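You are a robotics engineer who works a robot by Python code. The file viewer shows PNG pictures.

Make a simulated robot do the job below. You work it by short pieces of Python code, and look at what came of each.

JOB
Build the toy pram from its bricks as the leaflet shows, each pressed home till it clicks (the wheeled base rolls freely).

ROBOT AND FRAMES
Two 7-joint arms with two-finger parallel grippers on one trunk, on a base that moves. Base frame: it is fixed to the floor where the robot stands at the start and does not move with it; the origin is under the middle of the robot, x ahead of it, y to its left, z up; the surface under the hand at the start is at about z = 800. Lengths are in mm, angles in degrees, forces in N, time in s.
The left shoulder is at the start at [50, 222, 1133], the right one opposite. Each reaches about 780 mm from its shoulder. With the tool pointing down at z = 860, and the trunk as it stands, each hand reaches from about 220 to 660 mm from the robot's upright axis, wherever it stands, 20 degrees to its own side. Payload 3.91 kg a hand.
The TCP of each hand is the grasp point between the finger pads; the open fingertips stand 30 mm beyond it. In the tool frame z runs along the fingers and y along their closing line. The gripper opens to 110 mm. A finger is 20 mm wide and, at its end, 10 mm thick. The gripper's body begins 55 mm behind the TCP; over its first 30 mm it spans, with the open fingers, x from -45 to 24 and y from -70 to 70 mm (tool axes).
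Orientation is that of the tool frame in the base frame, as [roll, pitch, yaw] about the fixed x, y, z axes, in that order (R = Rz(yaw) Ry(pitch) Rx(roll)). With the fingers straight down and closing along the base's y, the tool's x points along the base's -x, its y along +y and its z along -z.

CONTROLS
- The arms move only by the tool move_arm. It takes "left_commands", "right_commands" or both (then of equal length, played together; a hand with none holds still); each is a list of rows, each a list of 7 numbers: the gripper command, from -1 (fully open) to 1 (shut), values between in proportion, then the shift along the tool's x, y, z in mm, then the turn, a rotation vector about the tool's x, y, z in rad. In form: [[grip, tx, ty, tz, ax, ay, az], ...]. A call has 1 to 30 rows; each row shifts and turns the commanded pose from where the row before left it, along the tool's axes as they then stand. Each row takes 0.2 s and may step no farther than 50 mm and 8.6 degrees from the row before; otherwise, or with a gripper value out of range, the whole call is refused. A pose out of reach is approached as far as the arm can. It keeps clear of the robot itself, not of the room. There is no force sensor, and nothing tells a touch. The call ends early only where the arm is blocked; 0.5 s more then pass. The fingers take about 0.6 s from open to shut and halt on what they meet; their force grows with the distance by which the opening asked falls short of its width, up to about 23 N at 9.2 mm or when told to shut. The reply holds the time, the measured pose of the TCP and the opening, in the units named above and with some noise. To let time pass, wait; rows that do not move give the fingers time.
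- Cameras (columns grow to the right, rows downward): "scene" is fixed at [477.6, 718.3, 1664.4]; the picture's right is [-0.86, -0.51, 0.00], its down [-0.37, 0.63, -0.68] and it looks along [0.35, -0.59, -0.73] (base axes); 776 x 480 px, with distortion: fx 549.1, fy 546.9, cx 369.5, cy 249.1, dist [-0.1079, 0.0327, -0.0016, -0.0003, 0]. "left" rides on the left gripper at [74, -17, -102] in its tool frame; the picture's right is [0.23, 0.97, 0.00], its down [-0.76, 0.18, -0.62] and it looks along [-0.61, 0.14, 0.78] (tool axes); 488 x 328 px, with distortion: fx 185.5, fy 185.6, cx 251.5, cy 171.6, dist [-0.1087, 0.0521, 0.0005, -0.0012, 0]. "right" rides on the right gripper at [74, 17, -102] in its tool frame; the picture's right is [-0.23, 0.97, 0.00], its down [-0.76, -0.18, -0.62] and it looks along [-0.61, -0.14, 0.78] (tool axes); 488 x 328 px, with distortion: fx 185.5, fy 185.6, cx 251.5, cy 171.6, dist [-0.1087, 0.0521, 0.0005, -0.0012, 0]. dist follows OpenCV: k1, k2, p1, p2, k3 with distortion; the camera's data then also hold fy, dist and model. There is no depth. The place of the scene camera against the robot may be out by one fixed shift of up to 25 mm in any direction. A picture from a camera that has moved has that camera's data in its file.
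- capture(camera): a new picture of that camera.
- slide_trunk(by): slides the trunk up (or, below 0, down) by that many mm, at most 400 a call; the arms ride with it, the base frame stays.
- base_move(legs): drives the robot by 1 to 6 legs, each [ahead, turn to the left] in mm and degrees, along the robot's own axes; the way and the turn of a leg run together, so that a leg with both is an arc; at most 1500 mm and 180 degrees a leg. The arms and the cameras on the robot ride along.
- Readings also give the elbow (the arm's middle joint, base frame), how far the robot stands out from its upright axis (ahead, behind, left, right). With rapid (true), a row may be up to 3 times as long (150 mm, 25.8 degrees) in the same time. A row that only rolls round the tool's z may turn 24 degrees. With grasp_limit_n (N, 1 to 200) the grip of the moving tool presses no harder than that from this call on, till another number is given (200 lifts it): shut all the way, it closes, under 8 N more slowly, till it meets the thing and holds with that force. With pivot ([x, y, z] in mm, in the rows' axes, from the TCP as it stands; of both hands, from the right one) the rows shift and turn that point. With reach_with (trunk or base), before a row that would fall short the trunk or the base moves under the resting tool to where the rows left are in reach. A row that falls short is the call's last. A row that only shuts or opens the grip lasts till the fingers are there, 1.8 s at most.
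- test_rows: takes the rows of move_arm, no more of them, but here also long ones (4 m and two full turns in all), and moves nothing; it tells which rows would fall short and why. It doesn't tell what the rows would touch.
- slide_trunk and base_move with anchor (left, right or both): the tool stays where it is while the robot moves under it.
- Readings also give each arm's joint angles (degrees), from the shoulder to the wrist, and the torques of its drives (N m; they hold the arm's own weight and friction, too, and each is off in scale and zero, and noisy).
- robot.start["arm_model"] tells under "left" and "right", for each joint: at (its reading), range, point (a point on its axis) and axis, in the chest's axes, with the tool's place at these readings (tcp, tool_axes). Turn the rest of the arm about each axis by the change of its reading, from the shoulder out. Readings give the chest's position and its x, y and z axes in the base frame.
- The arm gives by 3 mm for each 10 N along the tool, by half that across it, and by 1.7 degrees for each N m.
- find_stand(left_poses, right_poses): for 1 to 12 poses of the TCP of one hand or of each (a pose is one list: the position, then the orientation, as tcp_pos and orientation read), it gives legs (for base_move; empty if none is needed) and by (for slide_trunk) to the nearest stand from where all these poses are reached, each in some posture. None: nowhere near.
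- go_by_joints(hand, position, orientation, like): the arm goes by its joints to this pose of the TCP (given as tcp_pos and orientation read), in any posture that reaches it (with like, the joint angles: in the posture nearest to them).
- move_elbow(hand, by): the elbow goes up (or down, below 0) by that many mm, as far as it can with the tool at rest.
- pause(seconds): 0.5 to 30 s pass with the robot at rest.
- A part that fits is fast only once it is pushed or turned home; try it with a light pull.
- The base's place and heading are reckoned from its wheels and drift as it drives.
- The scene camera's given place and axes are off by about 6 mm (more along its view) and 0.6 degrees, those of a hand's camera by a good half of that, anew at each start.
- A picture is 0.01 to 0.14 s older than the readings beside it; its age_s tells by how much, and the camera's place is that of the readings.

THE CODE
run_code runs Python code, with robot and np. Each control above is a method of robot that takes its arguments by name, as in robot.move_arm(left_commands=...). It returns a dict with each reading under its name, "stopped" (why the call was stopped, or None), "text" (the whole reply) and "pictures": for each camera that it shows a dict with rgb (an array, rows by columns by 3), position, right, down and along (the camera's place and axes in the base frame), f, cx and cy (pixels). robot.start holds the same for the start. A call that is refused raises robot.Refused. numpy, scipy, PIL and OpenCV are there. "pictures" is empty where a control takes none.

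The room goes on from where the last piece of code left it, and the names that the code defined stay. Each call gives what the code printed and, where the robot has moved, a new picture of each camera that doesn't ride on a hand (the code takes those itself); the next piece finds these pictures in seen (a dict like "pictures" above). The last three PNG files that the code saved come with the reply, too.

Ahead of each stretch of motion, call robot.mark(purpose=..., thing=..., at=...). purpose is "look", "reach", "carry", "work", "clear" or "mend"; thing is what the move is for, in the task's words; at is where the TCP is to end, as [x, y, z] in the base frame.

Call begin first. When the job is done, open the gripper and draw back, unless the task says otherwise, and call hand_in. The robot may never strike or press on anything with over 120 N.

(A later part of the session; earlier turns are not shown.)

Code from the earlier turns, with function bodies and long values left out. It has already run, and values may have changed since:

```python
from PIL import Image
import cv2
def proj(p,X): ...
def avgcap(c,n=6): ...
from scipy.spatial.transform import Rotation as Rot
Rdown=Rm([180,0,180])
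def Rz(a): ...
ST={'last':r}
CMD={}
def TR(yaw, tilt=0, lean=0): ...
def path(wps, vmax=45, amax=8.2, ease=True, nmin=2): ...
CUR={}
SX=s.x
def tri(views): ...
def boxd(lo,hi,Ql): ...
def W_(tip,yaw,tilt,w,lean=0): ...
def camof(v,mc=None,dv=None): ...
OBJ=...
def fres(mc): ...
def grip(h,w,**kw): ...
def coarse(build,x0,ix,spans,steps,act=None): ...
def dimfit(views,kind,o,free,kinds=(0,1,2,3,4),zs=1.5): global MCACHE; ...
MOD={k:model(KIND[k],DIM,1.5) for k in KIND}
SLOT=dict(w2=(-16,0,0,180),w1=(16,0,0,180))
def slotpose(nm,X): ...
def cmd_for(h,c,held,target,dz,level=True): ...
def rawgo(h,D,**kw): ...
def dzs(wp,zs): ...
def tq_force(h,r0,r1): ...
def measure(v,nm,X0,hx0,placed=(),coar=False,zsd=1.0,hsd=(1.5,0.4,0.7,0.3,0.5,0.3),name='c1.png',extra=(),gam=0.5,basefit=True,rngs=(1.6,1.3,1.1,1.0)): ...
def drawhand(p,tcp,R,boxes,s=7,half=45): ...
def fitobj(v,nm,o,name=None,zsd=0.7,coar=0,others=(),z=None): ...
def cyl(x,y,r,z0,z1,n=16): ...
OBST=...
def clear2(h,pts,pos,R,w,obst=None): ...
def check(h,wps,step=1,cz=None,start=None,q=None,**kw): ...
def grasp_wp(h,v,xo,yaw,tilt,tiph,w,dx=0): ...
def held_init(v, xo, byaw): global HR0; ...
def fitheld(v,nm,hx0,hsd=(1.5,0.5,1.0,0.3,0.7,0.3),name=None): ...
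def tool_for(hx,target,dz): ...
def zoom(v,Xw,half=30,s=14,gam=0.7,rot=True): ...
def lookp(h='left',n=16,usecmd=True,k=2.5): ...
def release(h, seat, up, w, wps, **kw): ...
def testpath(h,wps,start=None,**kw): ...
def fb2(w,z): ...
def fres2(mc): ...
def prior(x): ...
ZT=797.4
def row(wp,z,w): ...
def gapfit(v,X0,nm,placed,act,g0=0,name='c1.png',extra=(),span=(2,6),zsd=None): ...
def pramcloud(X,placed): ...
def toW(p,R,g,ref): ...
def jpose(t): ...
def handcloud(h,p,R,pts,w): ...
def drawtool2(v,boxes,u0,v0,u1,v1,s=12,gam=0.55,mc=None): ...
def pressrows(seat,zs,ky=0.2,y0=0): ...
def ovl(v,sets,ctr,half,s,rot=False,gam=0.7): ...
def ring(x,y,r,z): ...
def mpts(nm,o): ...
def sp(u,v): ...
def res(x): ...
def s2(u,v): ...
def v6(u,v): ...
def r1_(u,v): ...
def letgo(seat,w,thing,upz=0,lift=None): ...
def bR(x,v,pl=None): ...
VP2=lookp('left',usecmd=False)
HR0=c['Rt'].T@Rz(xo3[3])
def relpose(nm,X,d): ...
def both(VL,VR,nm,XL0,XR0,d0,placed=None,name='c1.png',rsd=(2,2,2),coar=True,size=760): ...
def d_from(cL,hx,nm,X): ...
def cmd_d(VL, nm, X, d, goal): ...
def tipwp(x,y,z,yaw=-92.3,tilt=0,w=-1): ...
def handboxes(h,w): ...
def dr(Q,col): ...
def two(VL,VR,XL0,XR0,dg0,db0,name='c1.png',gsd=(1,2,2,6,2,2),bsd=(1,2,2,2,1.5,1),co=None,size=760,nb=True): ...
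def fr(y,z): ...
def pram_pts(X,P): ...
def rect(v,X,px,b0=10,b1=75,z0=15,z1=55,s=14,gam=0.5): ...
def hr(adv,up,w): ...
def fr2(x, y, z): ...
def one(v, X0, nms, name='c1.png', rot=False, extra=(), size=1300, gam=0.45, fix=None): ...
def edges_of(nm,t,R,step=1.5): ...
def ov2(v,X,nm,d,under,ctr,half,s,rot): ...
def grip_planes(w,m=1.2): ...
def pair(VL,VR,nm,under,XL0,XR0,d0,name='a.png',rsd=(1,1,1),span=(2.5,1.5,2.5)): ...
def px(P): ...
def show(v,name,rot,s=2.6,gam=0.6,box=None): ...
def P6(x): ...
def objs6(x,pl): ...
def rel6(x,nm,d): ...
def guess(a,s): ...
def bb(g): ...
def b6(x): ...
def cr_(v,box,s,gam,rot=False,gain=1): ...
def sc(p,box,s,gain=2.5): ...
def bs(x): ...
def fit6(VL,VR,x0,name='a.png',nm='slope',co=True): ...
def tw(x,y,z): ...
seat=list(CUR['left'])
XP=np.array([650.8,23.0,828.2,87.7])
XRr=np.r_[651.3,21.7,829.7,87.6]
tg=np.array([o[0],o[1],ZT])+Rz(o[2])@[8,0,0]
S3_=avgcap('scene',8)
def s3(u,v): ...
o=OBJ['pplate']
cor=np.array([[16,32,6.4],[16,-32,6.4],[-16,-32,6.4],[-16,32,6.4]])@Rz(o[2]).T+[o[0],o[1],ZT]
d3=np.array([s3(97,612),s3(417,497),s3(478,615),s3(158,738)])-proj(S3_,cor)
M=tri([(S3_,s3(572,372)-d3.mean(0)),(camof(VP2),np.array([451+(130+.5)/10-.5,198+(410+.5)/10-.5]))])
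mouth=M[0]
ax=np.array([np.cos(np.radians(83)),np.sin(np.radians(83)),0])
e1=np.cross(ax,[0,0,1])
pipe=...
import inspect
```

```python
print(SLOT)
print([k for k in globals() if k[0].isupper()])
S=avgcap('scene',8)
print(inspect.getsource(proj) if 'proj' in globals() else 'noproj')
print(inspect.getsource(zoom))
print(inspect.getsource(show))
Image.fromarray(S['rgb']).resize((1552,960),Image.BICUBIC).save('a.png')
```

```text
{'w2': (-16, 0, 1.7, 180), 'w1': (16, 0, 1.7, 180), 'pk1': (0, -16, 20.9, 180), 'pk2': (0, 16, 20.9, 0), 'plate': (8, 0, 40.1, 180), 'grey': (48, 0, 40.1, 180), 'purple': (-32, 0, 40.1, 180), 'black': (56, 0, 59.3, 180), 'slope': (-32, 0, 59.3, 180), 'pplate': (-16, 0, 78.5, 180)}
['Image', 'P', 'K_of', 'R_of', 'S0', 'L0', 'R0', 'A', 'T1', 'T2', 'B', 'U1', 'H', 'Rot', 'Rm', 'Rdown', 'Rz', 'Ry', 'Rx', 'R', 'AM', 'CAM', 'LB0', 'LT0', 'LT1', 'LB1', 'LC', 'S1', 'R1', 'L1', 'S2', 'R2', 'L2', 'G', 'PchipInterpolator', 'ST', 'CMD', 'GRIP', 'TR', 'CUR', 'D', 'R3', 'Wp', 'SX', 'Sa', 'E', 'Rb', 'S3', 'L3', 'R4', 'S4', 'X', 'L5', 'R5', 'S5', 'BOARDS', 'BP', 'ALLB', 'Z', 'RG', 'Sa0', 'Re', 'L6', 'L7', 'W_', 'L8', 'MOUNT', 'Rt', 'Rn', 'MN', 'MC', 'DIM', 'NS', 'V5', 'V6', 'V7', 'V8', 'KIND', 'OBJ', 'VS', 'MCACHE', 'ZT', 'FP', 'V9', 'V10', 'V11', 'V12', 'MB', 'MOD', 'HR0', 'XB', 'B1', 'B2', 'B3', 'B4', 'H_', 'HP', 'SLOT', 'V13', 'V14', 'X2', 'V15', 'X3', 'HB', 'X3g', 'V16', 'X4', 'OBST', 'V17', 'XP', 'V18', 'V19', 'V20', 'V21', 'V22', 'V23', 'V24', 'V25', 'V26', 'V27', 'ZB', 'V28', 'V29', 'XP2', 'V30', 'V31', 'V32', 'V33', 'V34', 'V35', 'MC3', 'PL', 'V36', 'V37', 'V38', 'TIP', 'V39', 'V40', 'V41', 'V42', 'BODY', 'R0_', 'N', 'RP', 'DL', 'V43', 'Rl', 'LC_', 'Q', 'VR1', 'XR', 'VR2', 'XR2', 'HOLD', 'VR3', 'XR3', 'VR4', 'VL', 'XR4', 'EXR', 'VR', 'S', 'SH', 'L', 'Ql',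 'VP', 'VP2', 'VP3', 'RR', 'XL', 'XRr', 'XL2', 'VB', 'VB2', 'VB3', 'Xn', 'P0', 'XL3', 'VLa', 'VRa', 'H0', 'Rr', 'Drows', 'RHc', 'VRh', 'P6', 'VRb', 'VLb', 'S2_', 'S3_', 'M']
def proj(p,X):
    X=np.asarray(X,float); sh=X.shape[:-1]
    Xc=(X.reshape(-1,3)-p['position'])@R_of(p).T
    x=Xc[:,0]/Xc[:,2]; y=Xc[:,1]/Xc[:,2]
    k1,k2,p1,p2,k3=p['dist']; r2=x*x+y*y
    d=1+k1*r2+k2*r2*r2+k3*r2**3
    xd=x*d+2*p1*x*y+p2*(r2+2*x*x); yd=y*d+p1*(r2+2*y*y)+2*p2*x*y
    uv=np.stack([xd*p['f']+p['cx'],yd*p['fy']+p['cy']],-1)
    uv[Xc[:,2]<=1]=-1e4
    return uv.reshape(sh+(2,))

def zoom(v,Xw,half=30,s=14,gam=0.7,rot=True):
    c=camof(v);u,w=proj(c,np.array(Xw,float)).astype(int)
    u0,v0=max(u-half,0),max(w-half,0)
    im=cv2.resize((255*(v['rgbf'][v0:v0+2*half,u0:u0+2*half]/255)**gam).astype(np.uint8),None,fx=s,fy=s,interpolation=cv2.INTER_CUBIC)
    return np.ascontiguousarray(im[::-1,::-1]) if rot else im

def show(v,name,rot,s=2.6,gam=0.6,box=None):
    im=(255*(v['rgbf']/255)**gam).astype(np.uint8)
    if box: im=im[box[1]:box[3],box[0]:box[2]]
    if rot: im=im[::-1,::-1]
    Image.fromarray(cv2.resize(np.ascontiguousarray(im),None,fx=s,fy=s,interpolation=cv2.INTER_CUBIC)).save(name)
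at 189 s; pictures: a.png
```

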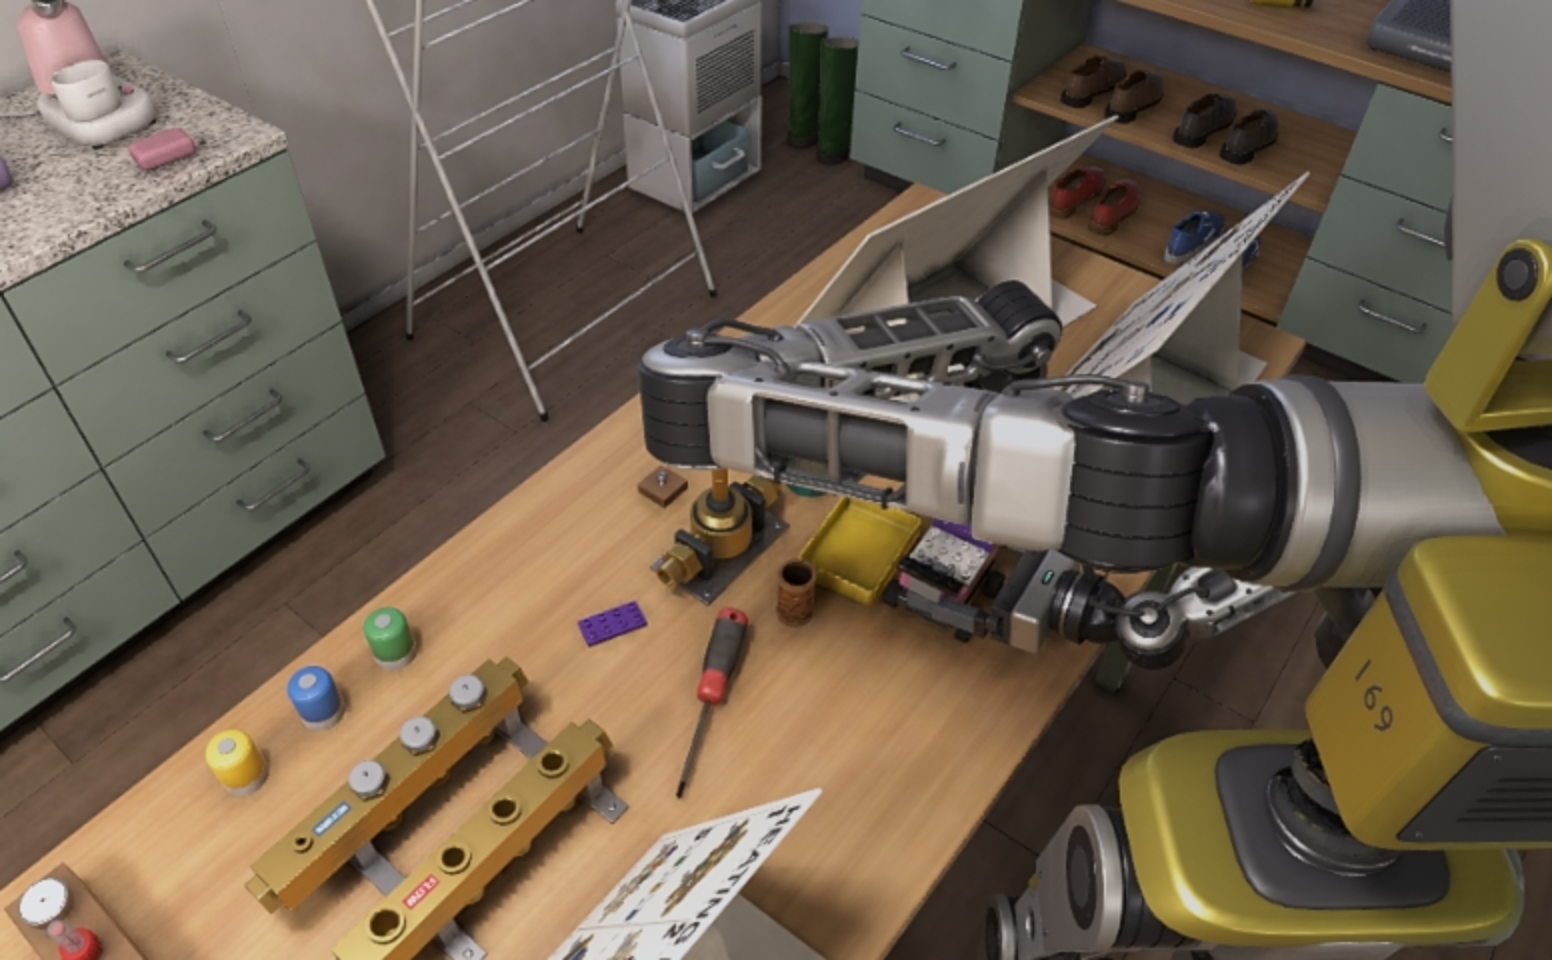

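```python
o=OBJ['pplate']
for dx in (8,6,4):
  for tilt in (-8,0,8):
    out=[]
    for w,sh in ((74,0),(72,0),(72,1.5),(70,0)):
        t=np.array([o[0],o[1],ZT+2])+Rz(o[2])@[dx,sh,0]
        R=TR(o[2],tilt);pos=t-30*R[:,2];Ql=(pipe-pos)@R
        out.append(round(min(boxd(lo,hi,Ql) for lo,hi in handboxes('left',w)),1))
    print(dx,tilt,out)
im=cv2.resize(S['rgb'],None,fx=1,fy=1)
s=9;u0,v0=275,235
c=cv2.resize(S['rgb'][v0:v0+110,u0:u0+130],None,fx=s,fy=s,interpolation=cv2.INTER_CUBIC)
print([k for k in ['SX','Sa','Sa0','scam'] if k in globals()], type(SX), SX if not isinstance(SX,dict) else SX.keys())
Image.fromarray(c).save('a.png')
print(OBST.keys())
```

```text
8 -8 [np.float64(4.7), np.float64(5.6), np.float64(6.9), np.float64(6.4)]
8 0 [np.float64(3.0), np.float64(4.0), np.float64(5.4), np.float64(5.0)]
8 8 [np.float64(2.8), np.float64(3.8), np.float64(5.3), np.float64(4.8)]
6 -8 [np.float64(6.0), np.float64(6.7), np.float64(7.9), np.float64(7.4)]
6 0 [np.float64(3.9), np.float64(4.8), np.float64(6.1), np.float64(5.7)]
6 8 [np.float64(2.8), np.float64(3.8), np.float64(5.3), np.float64(4.8)]
4 -8 [np.float64(7.3), np.float64(8.0), np.float64(9.1), np.float64(8.7)]
4 0 [np.float64(4.8), np.float64(5.7), np.float64(7.0), np.float64(6.6)]
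4 8 [np.float64(2.9), np.float64(3.9), np.float64(5.4), np.float64(4.9)]
['SX', 'Sa', 'Sa0'] <class 'numpy.ndarray'> [ 3.55 21.18 33.92 -0.41  0.21 -0.35]
dict_keys(['bowl', 'filter', 'dirty', 'valve', 'green', 'blue', 'manif', 'tray', 'pram', 'heat', 'screw', 'tap', 'block', 'PRAM', 'RH'])
at 189 s; pictures: a.png
```

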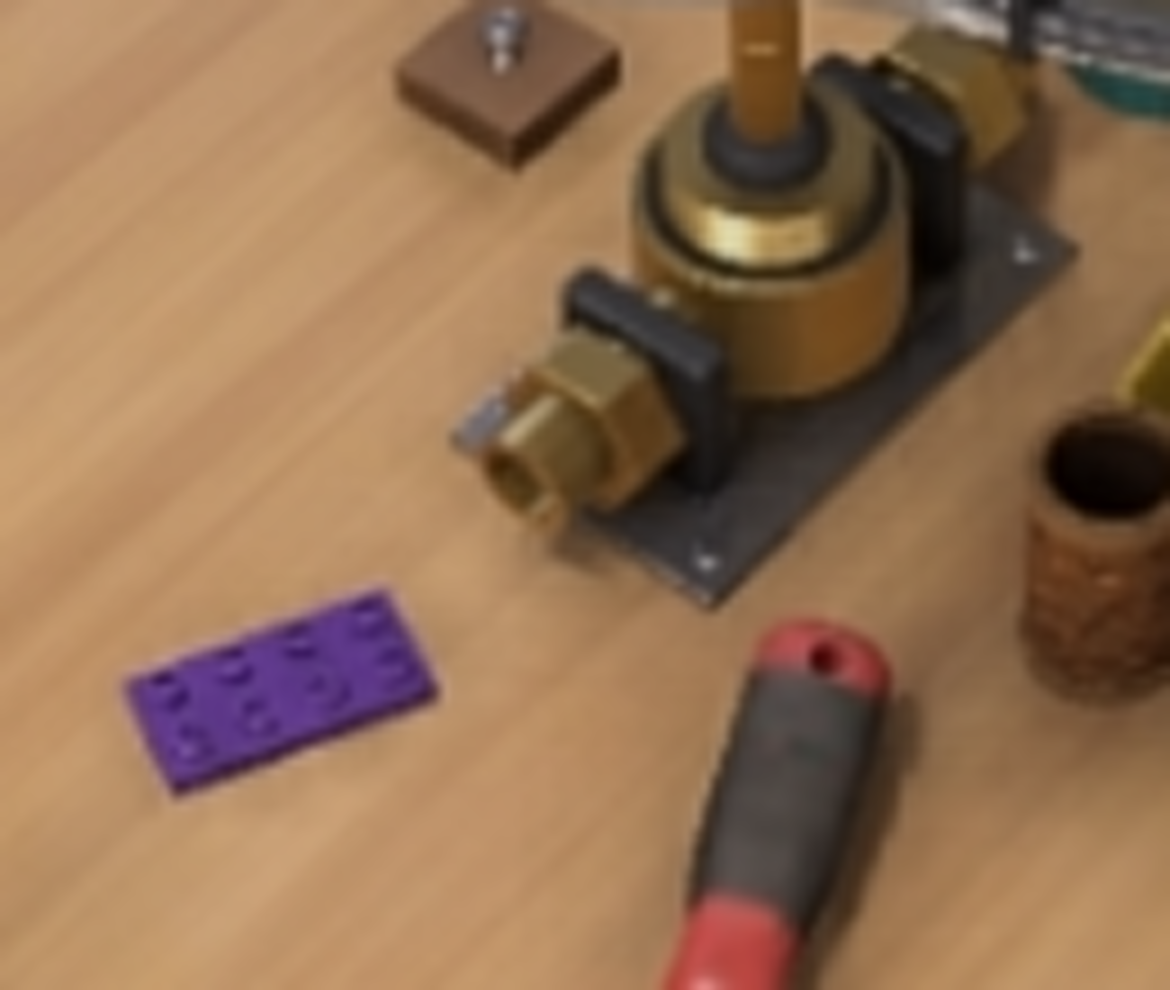

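```python
tg=np.array([o[0],o[1],ZT])+Rz(o[2])@[7,1.5,0];print(tg)
up=list(seat);up[2]+=22
wps=[seat,up,W_([745,85,948],-78,0,40),W_([850,187,928],-50,0,72),tipwp(tg[0]-8,tg[1]+2,ZT+85,o[2]-3,0,72),tipwp(tg[0],tg[1],ZT+56,o[2],0,72)]
OBST['pipe']=pipe
q=check('left',wps)
testpath('left',wps)
print(path([CUR['left']]+wps).round(1))
```

```text
[924.48 224.55 797.4 ]
[649.  -6. 943. -92.   0.] [  63.   63.  -82.  128. -110.   85.   32.] e 0.0 elb [ 795.  241. 1167.] [('PRAM', 2), ('RH', 39)]
[662.   6. 971. -91.   0.] [  66.   68.  -79.  130. -105.   87.   31.] e 0.0 elb [ 797.  260. 1183.] [('PRAM', 31), ('RH', 66)]
[692.  35. 976. -87.   0.] [  65.   77.  -79.  131. -103.   84.   28.] e 0.0 elb [ 792.  303. 1201.] [('PRAM', 41), ('RH', 84)]
[722.  63. 978. -82.   0.] [  65.   85.  -79.  130. -101.   81.   24.] e 0.0 elb [ 781.  341. 1218.] [('PRAM', 52), ('RH', 88)]
[752.  92. 978. -77.   0.] [ 64.  92. -80. 128. -99.  77.  20.] e 0.0 elb [ 767.  372. 1234.] [('PRAM', 65), ('dirty', 88)]
[780. 121. 975. -69.   0.] [ 64.  98. -81. 125. -97.  74.  19.] e 0.0 elb [ 752.  397. 1247.] [('tap', 70), ('PRAM', 84)]
[806. 148. 970. -62.   0.] [ 63. 103. -83. 122. -95.  71.  18.] e 0.0 elb [ 740.  412. 1256.] [('tap', 76), ('dirty', 80)]
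[833. 173. 963. -54.   0.] [ 63. 105. -85. 116. -93.  68.  18.] e 0.0 elb [ 732.  421. 1262.] [('tap', 77), ('dirty', 78)]
[864. 197. 953. -47.   0.] [ 62. 106. -87. 109. -91.  65.  17.] e 0.0 elb [ 730.  423. 1263.] [('tap', 66), ('pipe', 82)]
[895. 218. 936. -41.   0.] [ 62. 104. -89. 100. -88.  62.  15.] e 0.0 elb [ 735.  418. 1259.] [('tap', 48), ('pipe', 60)]
[920. 226. 906. -35.   0.] [ 60. 100. -93.  91. -85.  58.  15.] e 0.0 elb [ 748.  402. 1248.] [('tap', 31), ('pipe', 35)]
[924. 225. 886. -33.   0.] [ 59.  97. -95.  88. -84.  55.  16.] e 0.0 elb [ 755.  391. 1240.] [('tap', 17), ('pipe', 19)]
12 every row is in reach
[[648.6  -5.9 942.8 -92.4   0.    0.    1. ]
 [661.6   6.3 971.4 -90.7   0.    0.    0.9]
 [691.7  34.6 975.7 -86.5   0.    0.    0.7]
 [721.9  63.  977.5 -82.    0.    0.    0.4]
 [751.9  91.7 977.9 -76.6   0.    0.    0.2]
 [780.4 121.2 975.2 -69.5   0.    0.    0. ]
 [806.3 148.2 970.1 -61.9   0.    0.   -0.2]
 [832.7 173.2 963.1 -54.3   0.    0.   -0.3]
 [863.8 196.9 953.1 -47.1   0.    0.   -0.3]
 [895.4 217.6 936.2 -41.    0.    0.   -0.3]
 [920.1 226.5 905.8 -35.1   0.    0.   -0.3]
 [924.5 224.5 885.7 -33.3   0.    0.   -0.3]]
at 189 s; pictures: scene
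```

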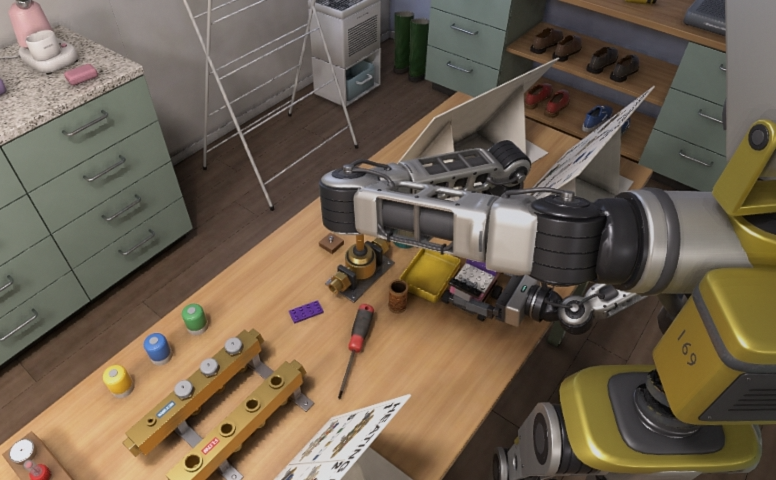

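```python
print(OBST['tap'].min(0),OBST['tap'].max(0))
gw=tipwp(tg[0],tg[1],ZT+2,o[2],0,72)
R_=TR(o[2]);Ql=(OBST['tap']-np.array(gw[:3]))@R_
print([round(boxd(lo,hi,Ql),1) for lo,hi in handboxes('left',72)])
s1=list(seat);s1[2]+=3
s2=list(seat);s2[2]+=20;s2[0]+=2;s2[1]+=2
D=np.r_[[s1,s2],path([s2]+wps[2:])]
print(D.round(1))
robot.mark(purpose='reach',thing='purple 2x4 plate',at=[float(x) for x in gw[:3]])
r=rawgo('left',D)
VL=lookp('left',12)
show(VL,'a.png',True)
```

```text
[848.  -3. 797.] [916. 168. 930.]
[np.float64(28.1), np.float64(71.4), np.float64(98.0), np.float64(112.3), np.float64(16.5), np.float64(98.5), np.float64(10.5), np.float64(98.5)]
[[648.6  -5.9 945.4 -92.4   0.    0.    1. ]
 [650.6  -3.9 962.4 -92.4   0.    0.    1. ]
 [665.3   9.8 966.7 -90.7   0.    0.    0.9]
 [694.8  37.4 973.4 -86.7   0.    0.    0.6]
 [724.5  65.4 977.2 -81.8   0.    0.    0.4]
 [754.   93.8 977.8 -76.1   0.    0.    0.2]
 [782.1 122.9 975.  -69.    0.    0.    0. ]
 [807.6 149.5 969.8 -61.5   0.    0.   -0.2]
 [833.9 174.2 962.8 -54.    0.    0.   -0.3]
 [864.8 197.6 952.7 -46.9   0.    0.   -0.3]
 [896.  217.9 935.8 -40.9   0.    0.   -0.3]
 [920.2 226.4 905.6 -35.    0.    0.   -0.3]
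 [924.5 224.5 885.7 -33.3   0.    0.   -0.3]]
cmd [924.5 224.5 885.7 -33.3   0.    0. ] meas [926.7, 221.5, 889.1] [-179.4, 0.0, -33.3] w 72.2 tq [3.76, 7.61, 5.52, 0.1, -0.05, 0.02, 0.06]
at 192 s; pictures: scene, a.png
```

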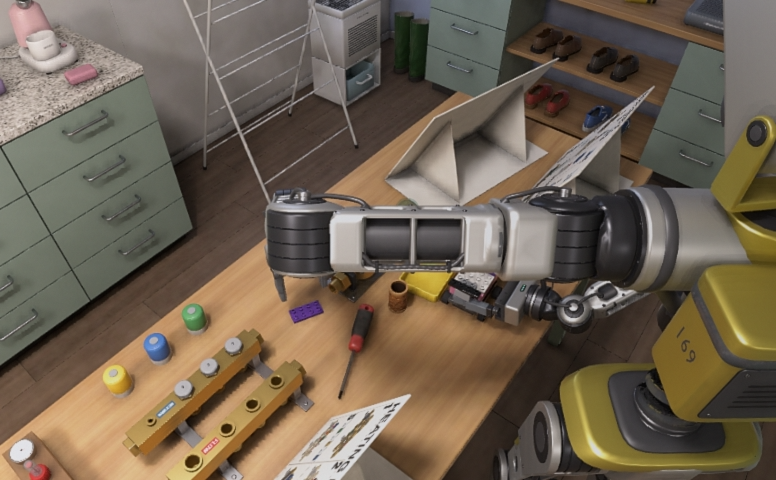

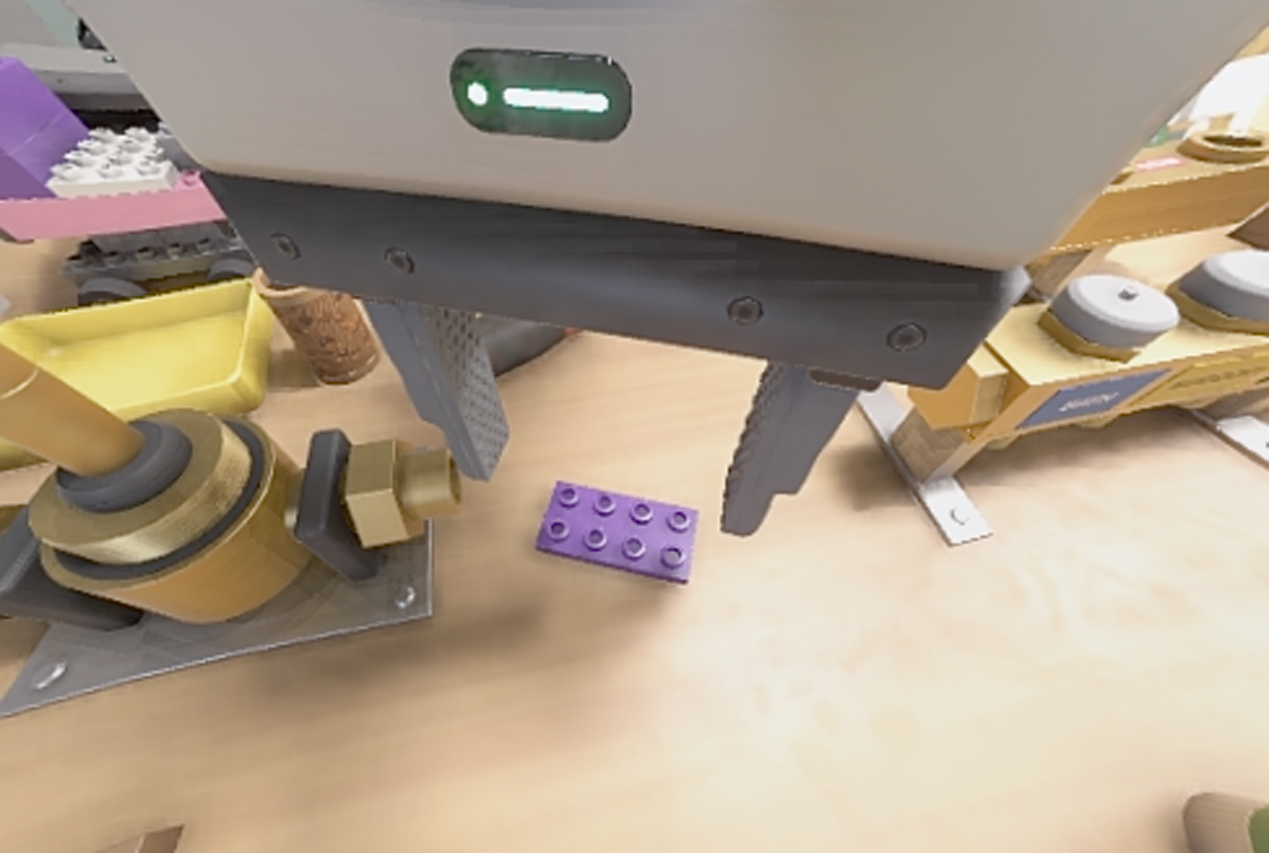

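```python
cp=robot.capture(camera='left');print({k:cp[k] for k in cp if k.startswith('left_')})
print(VL['tcp'],Rot.from_matrix(VL['Rt']).as_euler('xyz',degrees=True))
xo=fitobj(VL,'pplate',o,'c1.png',zsd=1.5,coar=8)
c=camof(VL)
im=(255*(VL['rgbf']/255)**0.6).astype(np.uint8);s=6
big=cv2.resize(im,None,fx=s,fy=s,interpolation=cv2.INTER_CUBIC)
for u in proj(c,pipe): cv2.circle(big,tuple(int(a) for a in (u+.5)*s),2,(255,0,0),-1)
Image.fromarray(big[80*s:200*s,200*s:400*s][::-1,::-1]).save('a.png')
```

```text
{}
[925.68 222.67 888.29] [-179.6     0.01  -33.29]
coarse [(5920, [919.8, 230.1, -33.3]), (5773, [919.8, 229.1, -33.3]), (5166, [919.8, 229.1, -31.3])]
fit n 336 mad 0.26
pplate [919.13 229.76 795.67 -32.82] [0.23 0.14 0.57 0.25]
at 192 s; pictures: c1.png, a.png
```

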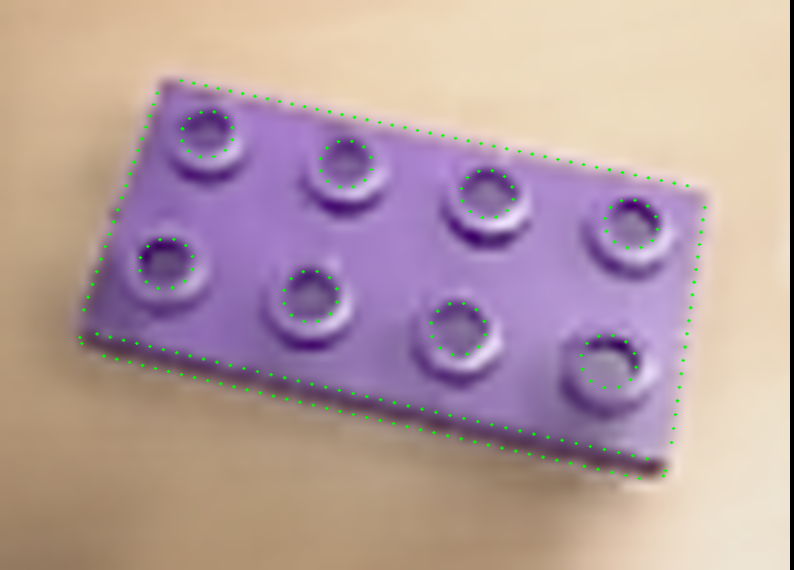

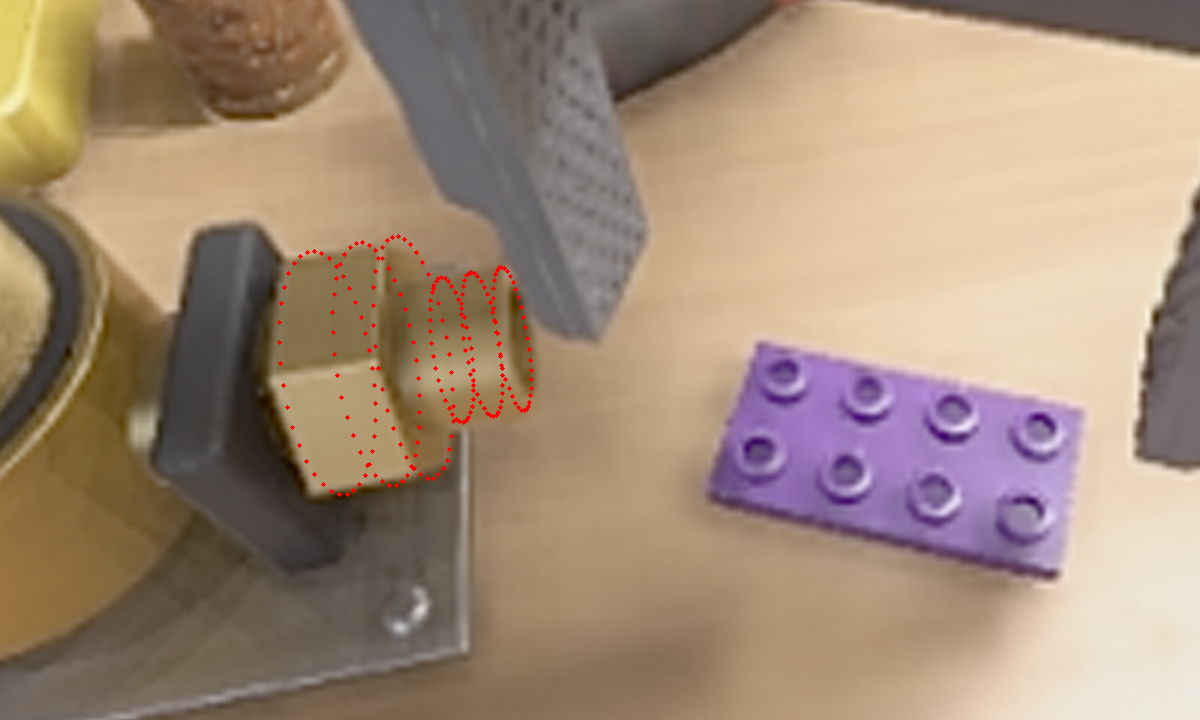

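```python
gw=grasp_wp('left',VL,xo,xo[3],0,4.6,72,dx=7.5);print(np.round(gw,1))
pos=np.array(gw[:3])-(CMD['left'][0]-camof(VL)['tcp']);R_=TR(xo[3]);Ql=(pipe-pos)@R_
print('pipe clear',min(boxd(lo,hi,Ql) for lo,hi in handboxes('left',72)))
mid=list(gw);mid[2]+=30
low=list(gw);low[2]+=8
r0=ST['last']
r=rawgo('left',[mid,low,gw])
VL2=lookp('left',12)
print(VL2['raw'][0].round(1))
xo2=fitobj(VL2,'pplate',[xo[0],xo[1],xo[3]],'c1.png',zsd=1.5,coar=3,z=796.5)
c=camof(VL2);print('in tool',(c['Rt'].T@(xo2[:3]-c['tcp'])).round(2),'yaw diff',xo2[3]-Rot.from_matrix(c['Rt']@(Rz(180)@Rdown).T).as_euler('ZYX',degrees=True)[0])
show(VL2,'a.png',True,5,box=(130,60,400,220))
```

```text
[924.2 227.6 827.7 -32.8   0.    0.   -0.3]
pipe clear 7.061035034924377
cmd [924.2 227.6 827.7 -32.8   0.    0. ] meas [925.0, 224.4, 830.4] [-179.4, -0.1, -32.8] w 72.2 tq [4.13, 8.17, 4.21, -0.08, 0.09, -0.08, -0.02]
[[926.8 225.  831.7]
 [925.  224.4 830.4]
 [924.2 227.6 827.7]]
coarse [(4679, [919.1, 229.8, -32.8]), (4088, [919.1, 229.8, -34.8]), (4060, [919.1, 230.8, -32.8])]
fit n 327 mad 0.35
pplate [919.16 229.89 796.37 -32.9 ] [0.21 0.11 0.34 0.28]
in tool [-7.52  0.04 33.55] yaw diff -0.07355786593599589
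at 193 s; pictures: scene, c1.png, a.png
```

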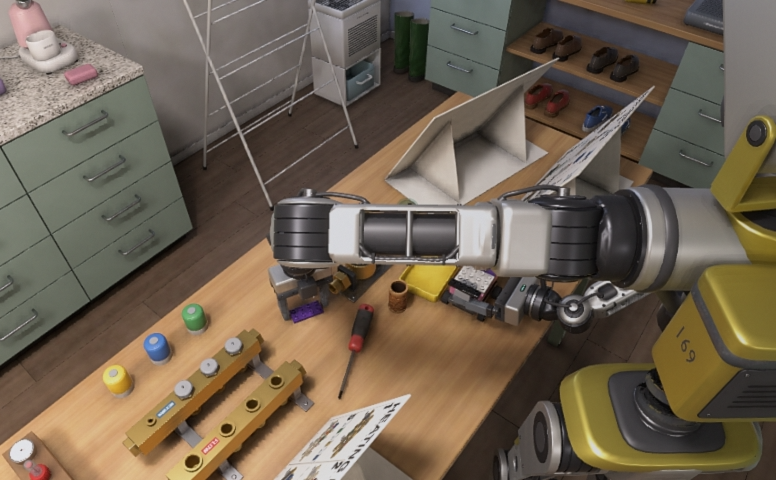

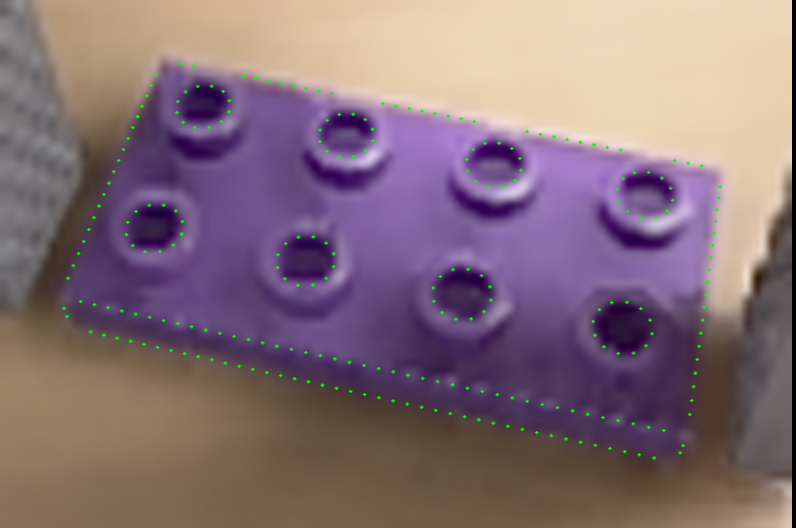

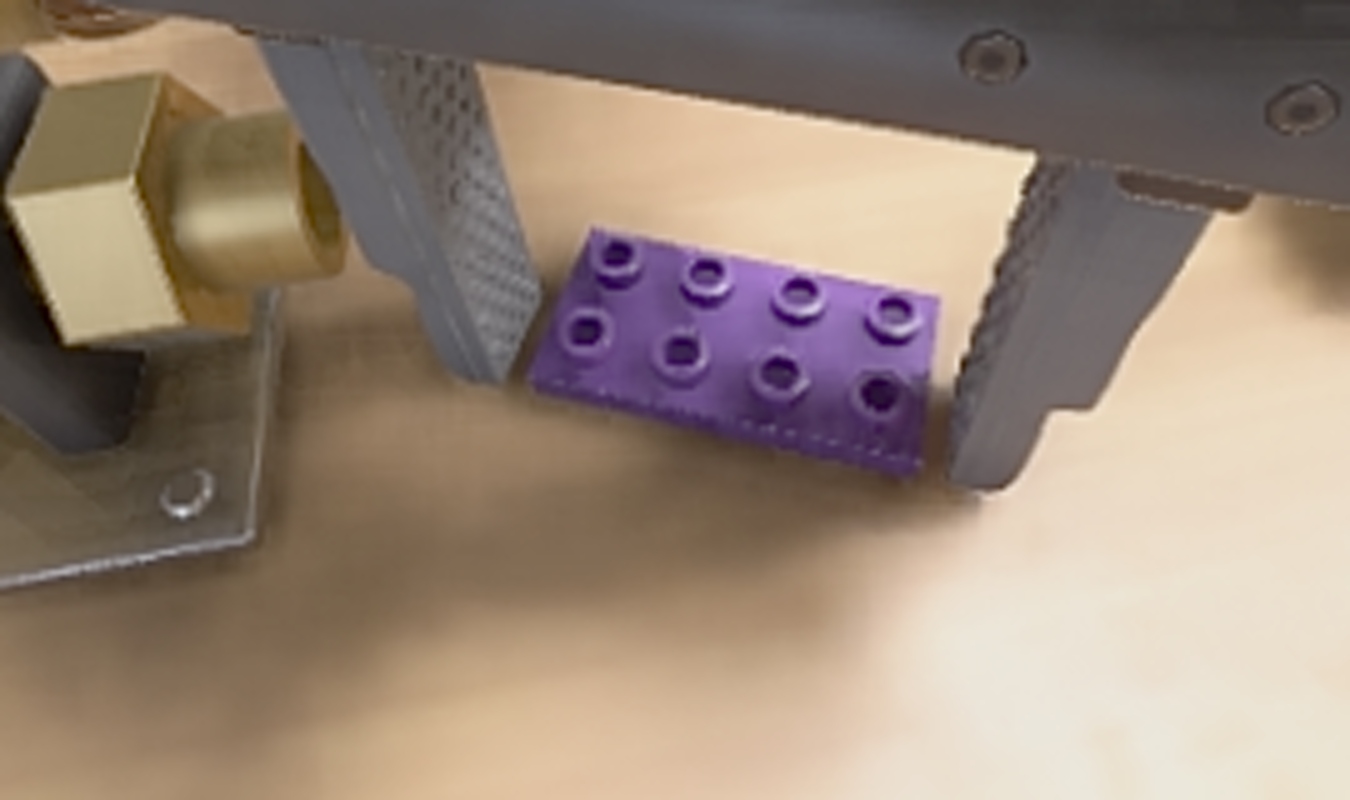

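```python
r=grip('left',-1,grasp_limit_n=200)
print(r['left_grip_width'],r['left_tcp_pos'])
hx0=held_init(VL2,xo2,xo2[3]);print(hx0.round(2),HR0.round(3))
VH=lookp('left',12)
hx=fitheld(VH,'pplate',hx0,name='c1.png')
t,Rr_=slotpose('pplate',XP);print(t, Rot.from_matrix(Rr_).as_euler('ZYX',degrees=True))
print(np.round(tool_for(hx,(t,Rr_),5),1),np.round(tool_for(hx,(t,Rr_@Rz(180)),5),1))
```

```text
63.0 [925.0, 224.6, 830.3]
[-7.52  0.3  33.55  0.    0.    0.  ] [[ 1.  0.  0.]
 [ 0. -1. -0.]
 [ 0.  0. -1.]]
fit n 304 mad 0.39
held [-7.61  0.38 33.26 -0.08  0.05  0.02] [0.36 0.16 0.54 0.27 0.49 0.22] from [-7.52  0.3  33.55  0.    0.    0.  ]
[650.16   7.01 906.7 ] [-92.3   0.    0. ]
[650.2  -0.6 945.  -92.3   0.    0.1   1. ] [650.1  14.6 945.   87.7   0.    0.1   1. ]
at 194 s; pictures: scene, c1.png
```

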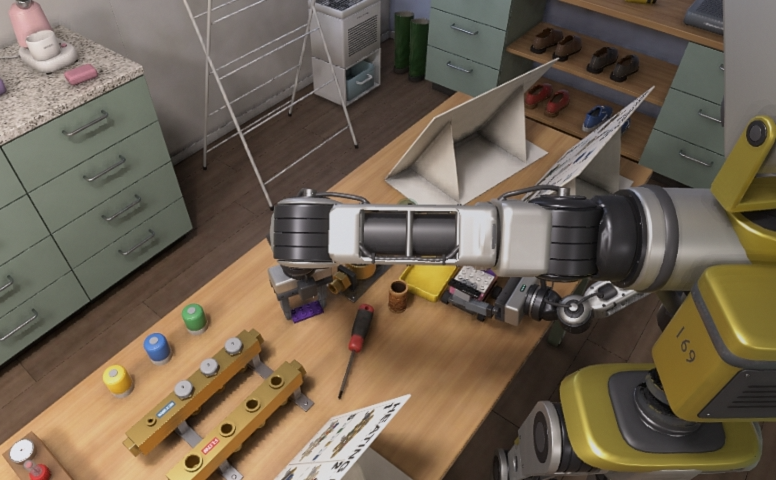

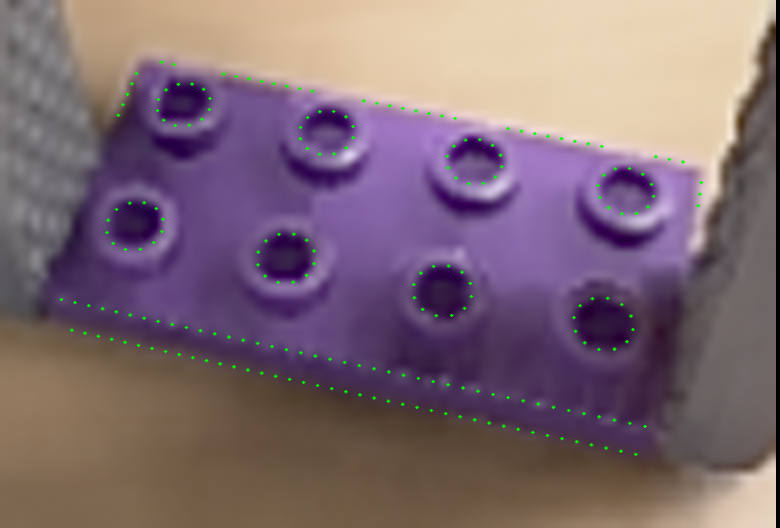

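```python
hv=tool_for(hx,slotpose('pplate',XP),7.5);hv[0]-=0.8;hv[1]+=1.5;hv[4]=0;hv[5]=0
print(np.round(hv,1))
c0=CUR['left']
l1=list(c0);l1[2]+=50;l1[0]+=1;l1[1]+=2
ab=list(hv);ab[2]+=20;ab[0]+=4;ab[1]+=4
wps=[l1,W_([868,198,928],-48,0,-1),W_([745,85,945],-78,0,-1),ab,hv]
check('left',wps,vmax=42)
D=path([CUR['left']]+wps,vmax=42);print(D.round(1))
```

```text
[649.4   0.9 947.5 -92.3   0.    0.    1. ]
[925. 229. 847. -33.   0.] [ 54.  93. -97.  84. -82.  47.  15.] e 0.0 elb [ 767.  374. 1231.] [('pipe', 32), ('tap', 36)]
[924. 229. 887. -33.   0.] [ 56.  97. -93.  89. -84.  53.  16.] e 0.0 elb [ 756.  392. 1246.] [('pipe', 41), ('tap', 42)]
[909. 221. 921. -37.   0.] [ 58. 102. -89.  96. -86.  59.  16.] e 0.0 elb [ 745.  407. 1259.] [('tap', 50), ('pipe', 54)]
[884. 208. 949. -44.   0.] [ 59. 105. -86. 105. -89.  63.  15.] e 0.0 elb [ 735.  418. 1269.] [('tap', 62), ('pipe', 73)]
[855. 188. 962. -51.   0.] [ 60. 106. -84. 112. -91.  66.  15.] e 0.0 elb [ 732.  421. 1271.] [('tap', 74), ('pipe', 88)]
[826. 163. 968. -59.   0.] [ 60. 104. -82. 118. -94.  68.  16.] e 0.0 elb [ 737.  415. 1267.] [('tap', 78), ('dirty', 85)]
[798. 136. 972. -66.   0.] [ 60. 101. -80. 123. -96.  71.  17.] e 0.0 elb [ 748.  403. 1258.] [('tap', 72), ('dirty', 82)]
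[770. 108. 974. -73.   0.] [ 61.  96. -79. 127. -98.  74.  19.] e 0.0 elb [ 761.  385. 1246.] [('PRAM', 81), ('tap', 82)]
[741.  81. 975. -79.   0.] [  62.   90.  -78.  130. -101.   77.   22.] e 0.0 elb [ 774.  360. 1231.] [('PRAM', 59), ('dirty', 85)]
[711.  55. 974. -84.   0.] [  63.   83.  -78.  132. -103.   81.   25.] e 0.0 elb [ 787.  330. 1214.] [('PRAM', 49), ('RH', 83)]
[681.  30. 973. -89.   0.] [  64.   75.  -79.  132. -105.   84.   28.] e 0.0 elb [ 796.  293. 1197.] [('PRAM', 36), ('RH', 80)]
[653.   4. 966. -92.   0.] [  64.   66.  -80.  131. -107.   87.   32.] e 0.0 elb [ 799.  252. 1179.] [('PRAM', 26), ('RH', 58)]
[649.   1. 947. -92.   0.] [  62.   65.  -81.  130. -110.   85.   33.] e 0.0 elb [ 797.  247. 1171.] [('PRAM', 7), ('RH', 43)]
[[925.  229.1 847.3 -32.8   0.    0.    1. ]
 [924.3 229.1 886.5 -33.    0.    0.    1. ]
 [908.6 221.1 921.4 -37.3   0.    0.    1. ]
 [883.9 207.7 948.7 -43.8   0.    0.    1. ]
 [854.6 188.3 961.8 -51.5   0.    0.    1. ]
 [825.6 162.9 967.9 -59.1   0.    0.    1. ]
 [797.6 135.6 971.9 -66.3   0.    0.    1. ]
 [769.6 108.1 974.3 -72.9   0.    0.    1. ]
 [740.8  81.3 975.  -78.8   0.    0.    1. ]
 [711.2  55.4 974.4 -84.1   0.    0.    1. ]
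 [681.4  29.7 972.7 -88.9   0.    0.    1. ]
 [652.6   4.2 966.5 -92.3   0.    0.    1. ]
 [649.4   0.9 947.5 -92.3   0.    0.    1. ]]
at 194 s; pictures: none, as the robot has not moved
```

```python
e=list(hv);e[2]+=6;e[0]+=.5;e[1]+=.5
D=np.r_[D[:-1],[e],D[-1:]]
robot.mark(purpose='carry',thing='purple 2x4 plate',at=[float(x) for x in tool_for(hx,slotpose('pplate',XP),0)[:3]])
r=rawgo('left',D);rfree=r
VL=lookp('left',16);VR=lookp('right',16)
print(VL['raw'][0].round(1))
hx=fitheld(VL,'pplate',hx)
d0=d_from(camof(VL),hx,'pplate',XP);print(d0.round(2))
show(VL,'a.png',True,5,box=(130,50,400,220));show(VR,'b.png',False,2.8)
```

```text
cmd [649.4   0.9 947.5 -92.3   0.    0. ] meas [651.1, -0.6, 948.6] [-179.9, 0.1, -92.1] w 63.0 tq [7.99, 2.93, 4.96, 2.0, 0.0, -0.06, 0.02]
[[651.3  -0.9 948.5]
 [651.1  -0.6 948.6]
 [649.4   0.9 947.5]]
fit n 297 mad 0.27
held [-7.83  0.48 33.2  -0.15  0.53  0.02] [0.36 0.17 0.54 0.26 0.48 0.21] from [-7.61  0.38 33.26 -0.08  0.05  0.02]
[ 0.29  0.67  8.28 -0.42  0.11  0.08]
at 197 s; pictures: scene, a.png, b.png
```

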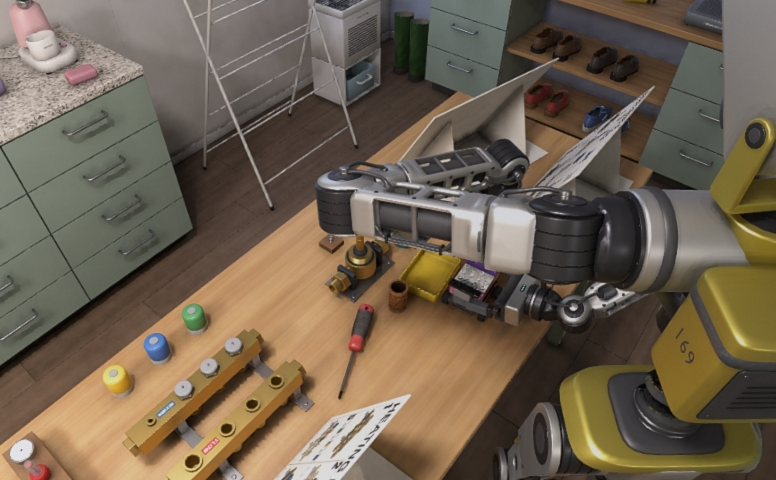

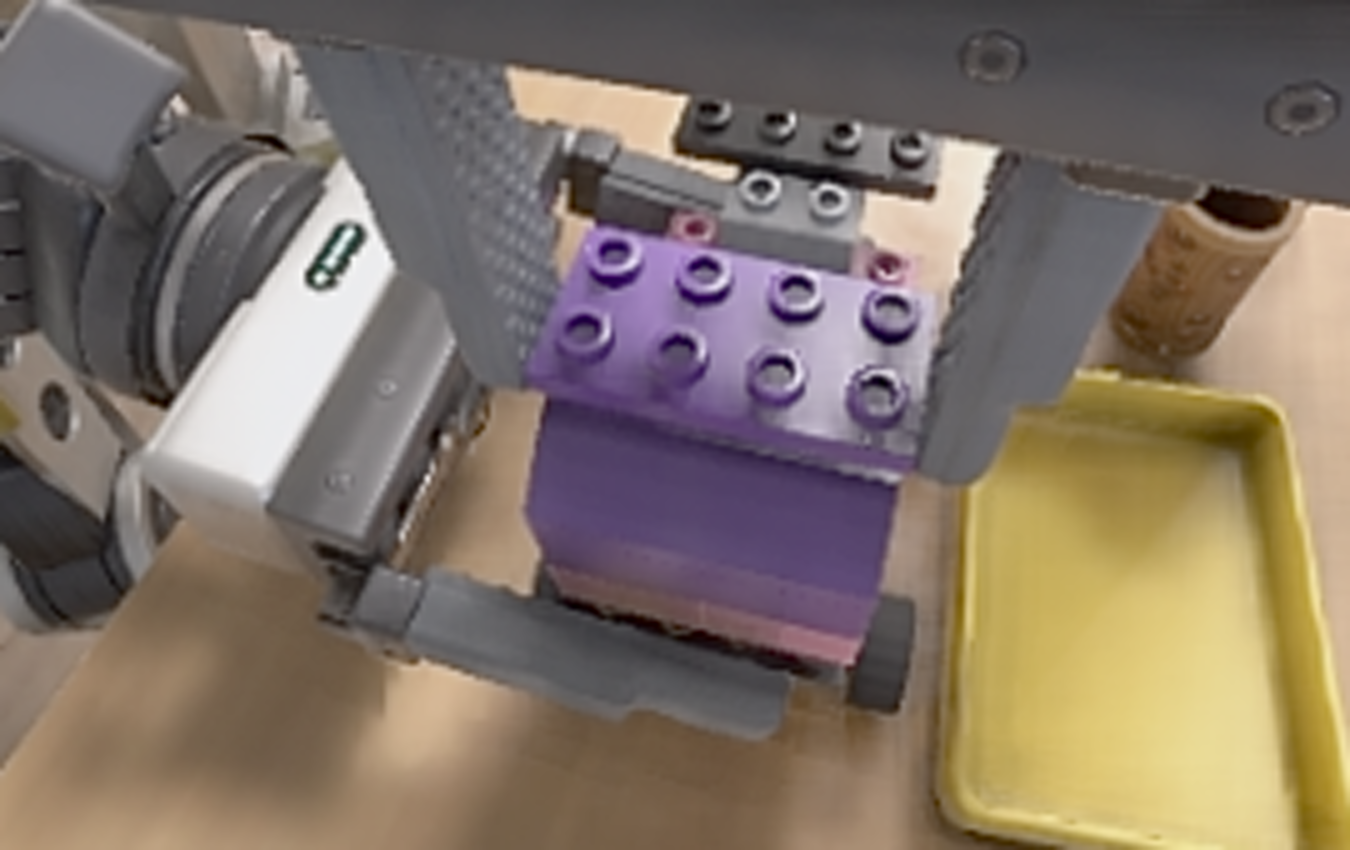

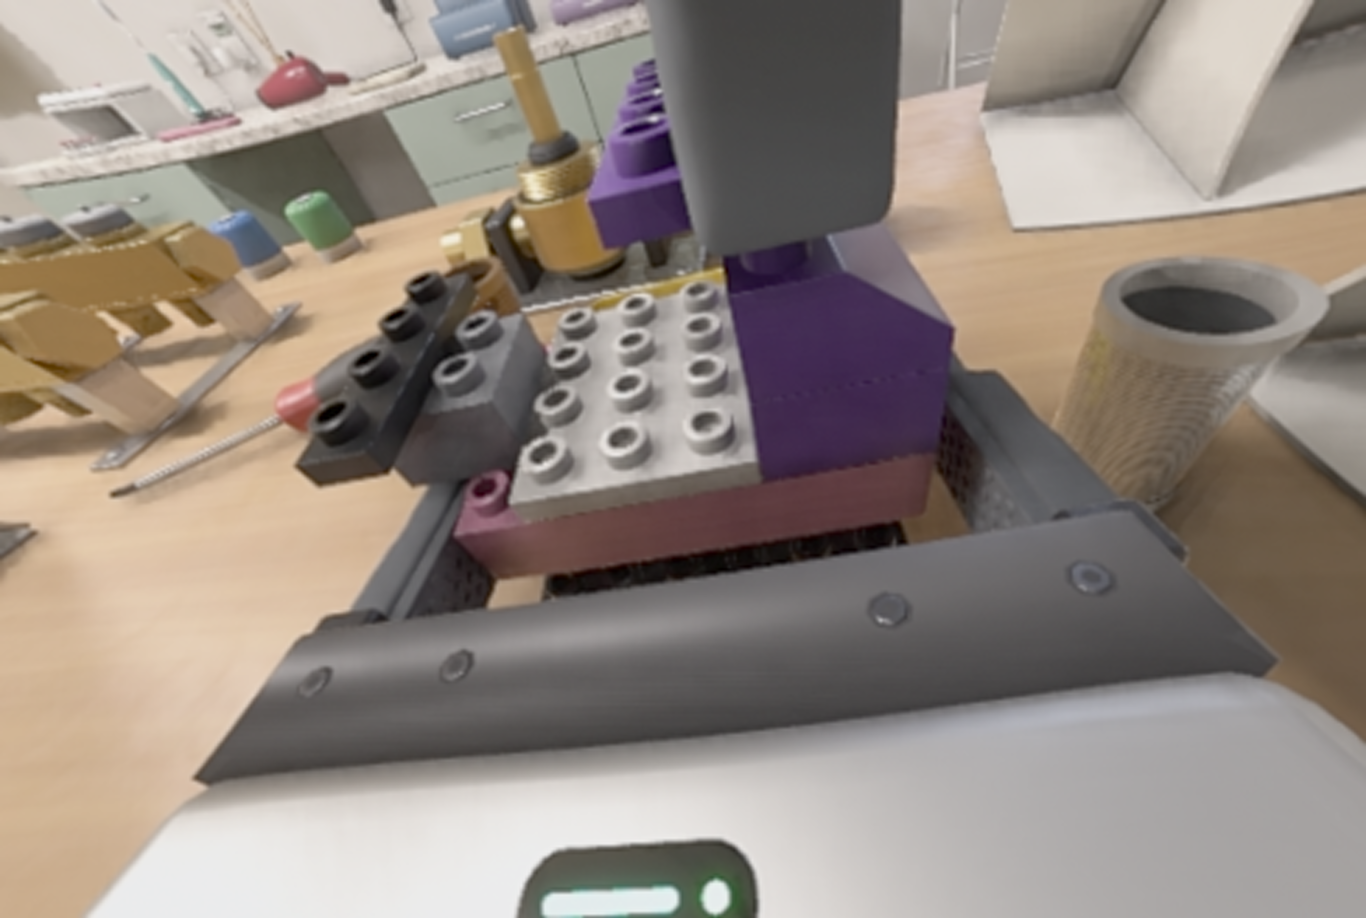

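```python
XL,XR_,d=pair(VL,VR,'pplate','slope',XP,XRr,d0,name='a.png')
XL2,XR2_,d2=both(VL,VR,'pplate',XL,XR_,d,name='c1.png',rsd=(1,1,1))
print('from hx',d_from(camof(VL),hx,'pplate',XL).round(2),d_from(camof(VL),hx,'pplate',XL2).round(2))
```

```text
coarse [(5002, [0.3, 0.7, 8.3]), (4817, [0.3, 0.7, 8.8]), (4752, [0.3, 1.2, 7.8])]
fit n 1607 mad 0.64
L [650.33  23.08 826.87  87.82] R [650.31  22.47 829.83  87.63] 
offset [ 0.36  1.4   8.24 -0.32  0.45  0.12] [0.17 0.2  0.2  0.47 0.33 0.31]
coarse [(8352, [650.4, 23.2]), (7988, [650.4, 22.5]), (7383, [650.4, 23.9])]
coarse [(13643, [650.3, 23.2, 829.8]), (12673, [651.0, 23.9, 829.1]), (12582, [651.0, 23.2, 829.1])]
fit n 1744 mad 0.52
L [650.28  23.   826.02  87.9 ] R [651.    23.39 829.26  87.69] 
offset [ 0.28  1.82  8.61 -0.01  0.41 -0.01] [0.17 0.17 0.19 0.45 0.34 0.31]
from hx [ 0.73  0.59  9.61 -0.42  0.11 -0.04] [ 0.76  0.67 10.46 -0.42  0.11 -0.12]
at 197 s; pictures: a.png, c1.png
```

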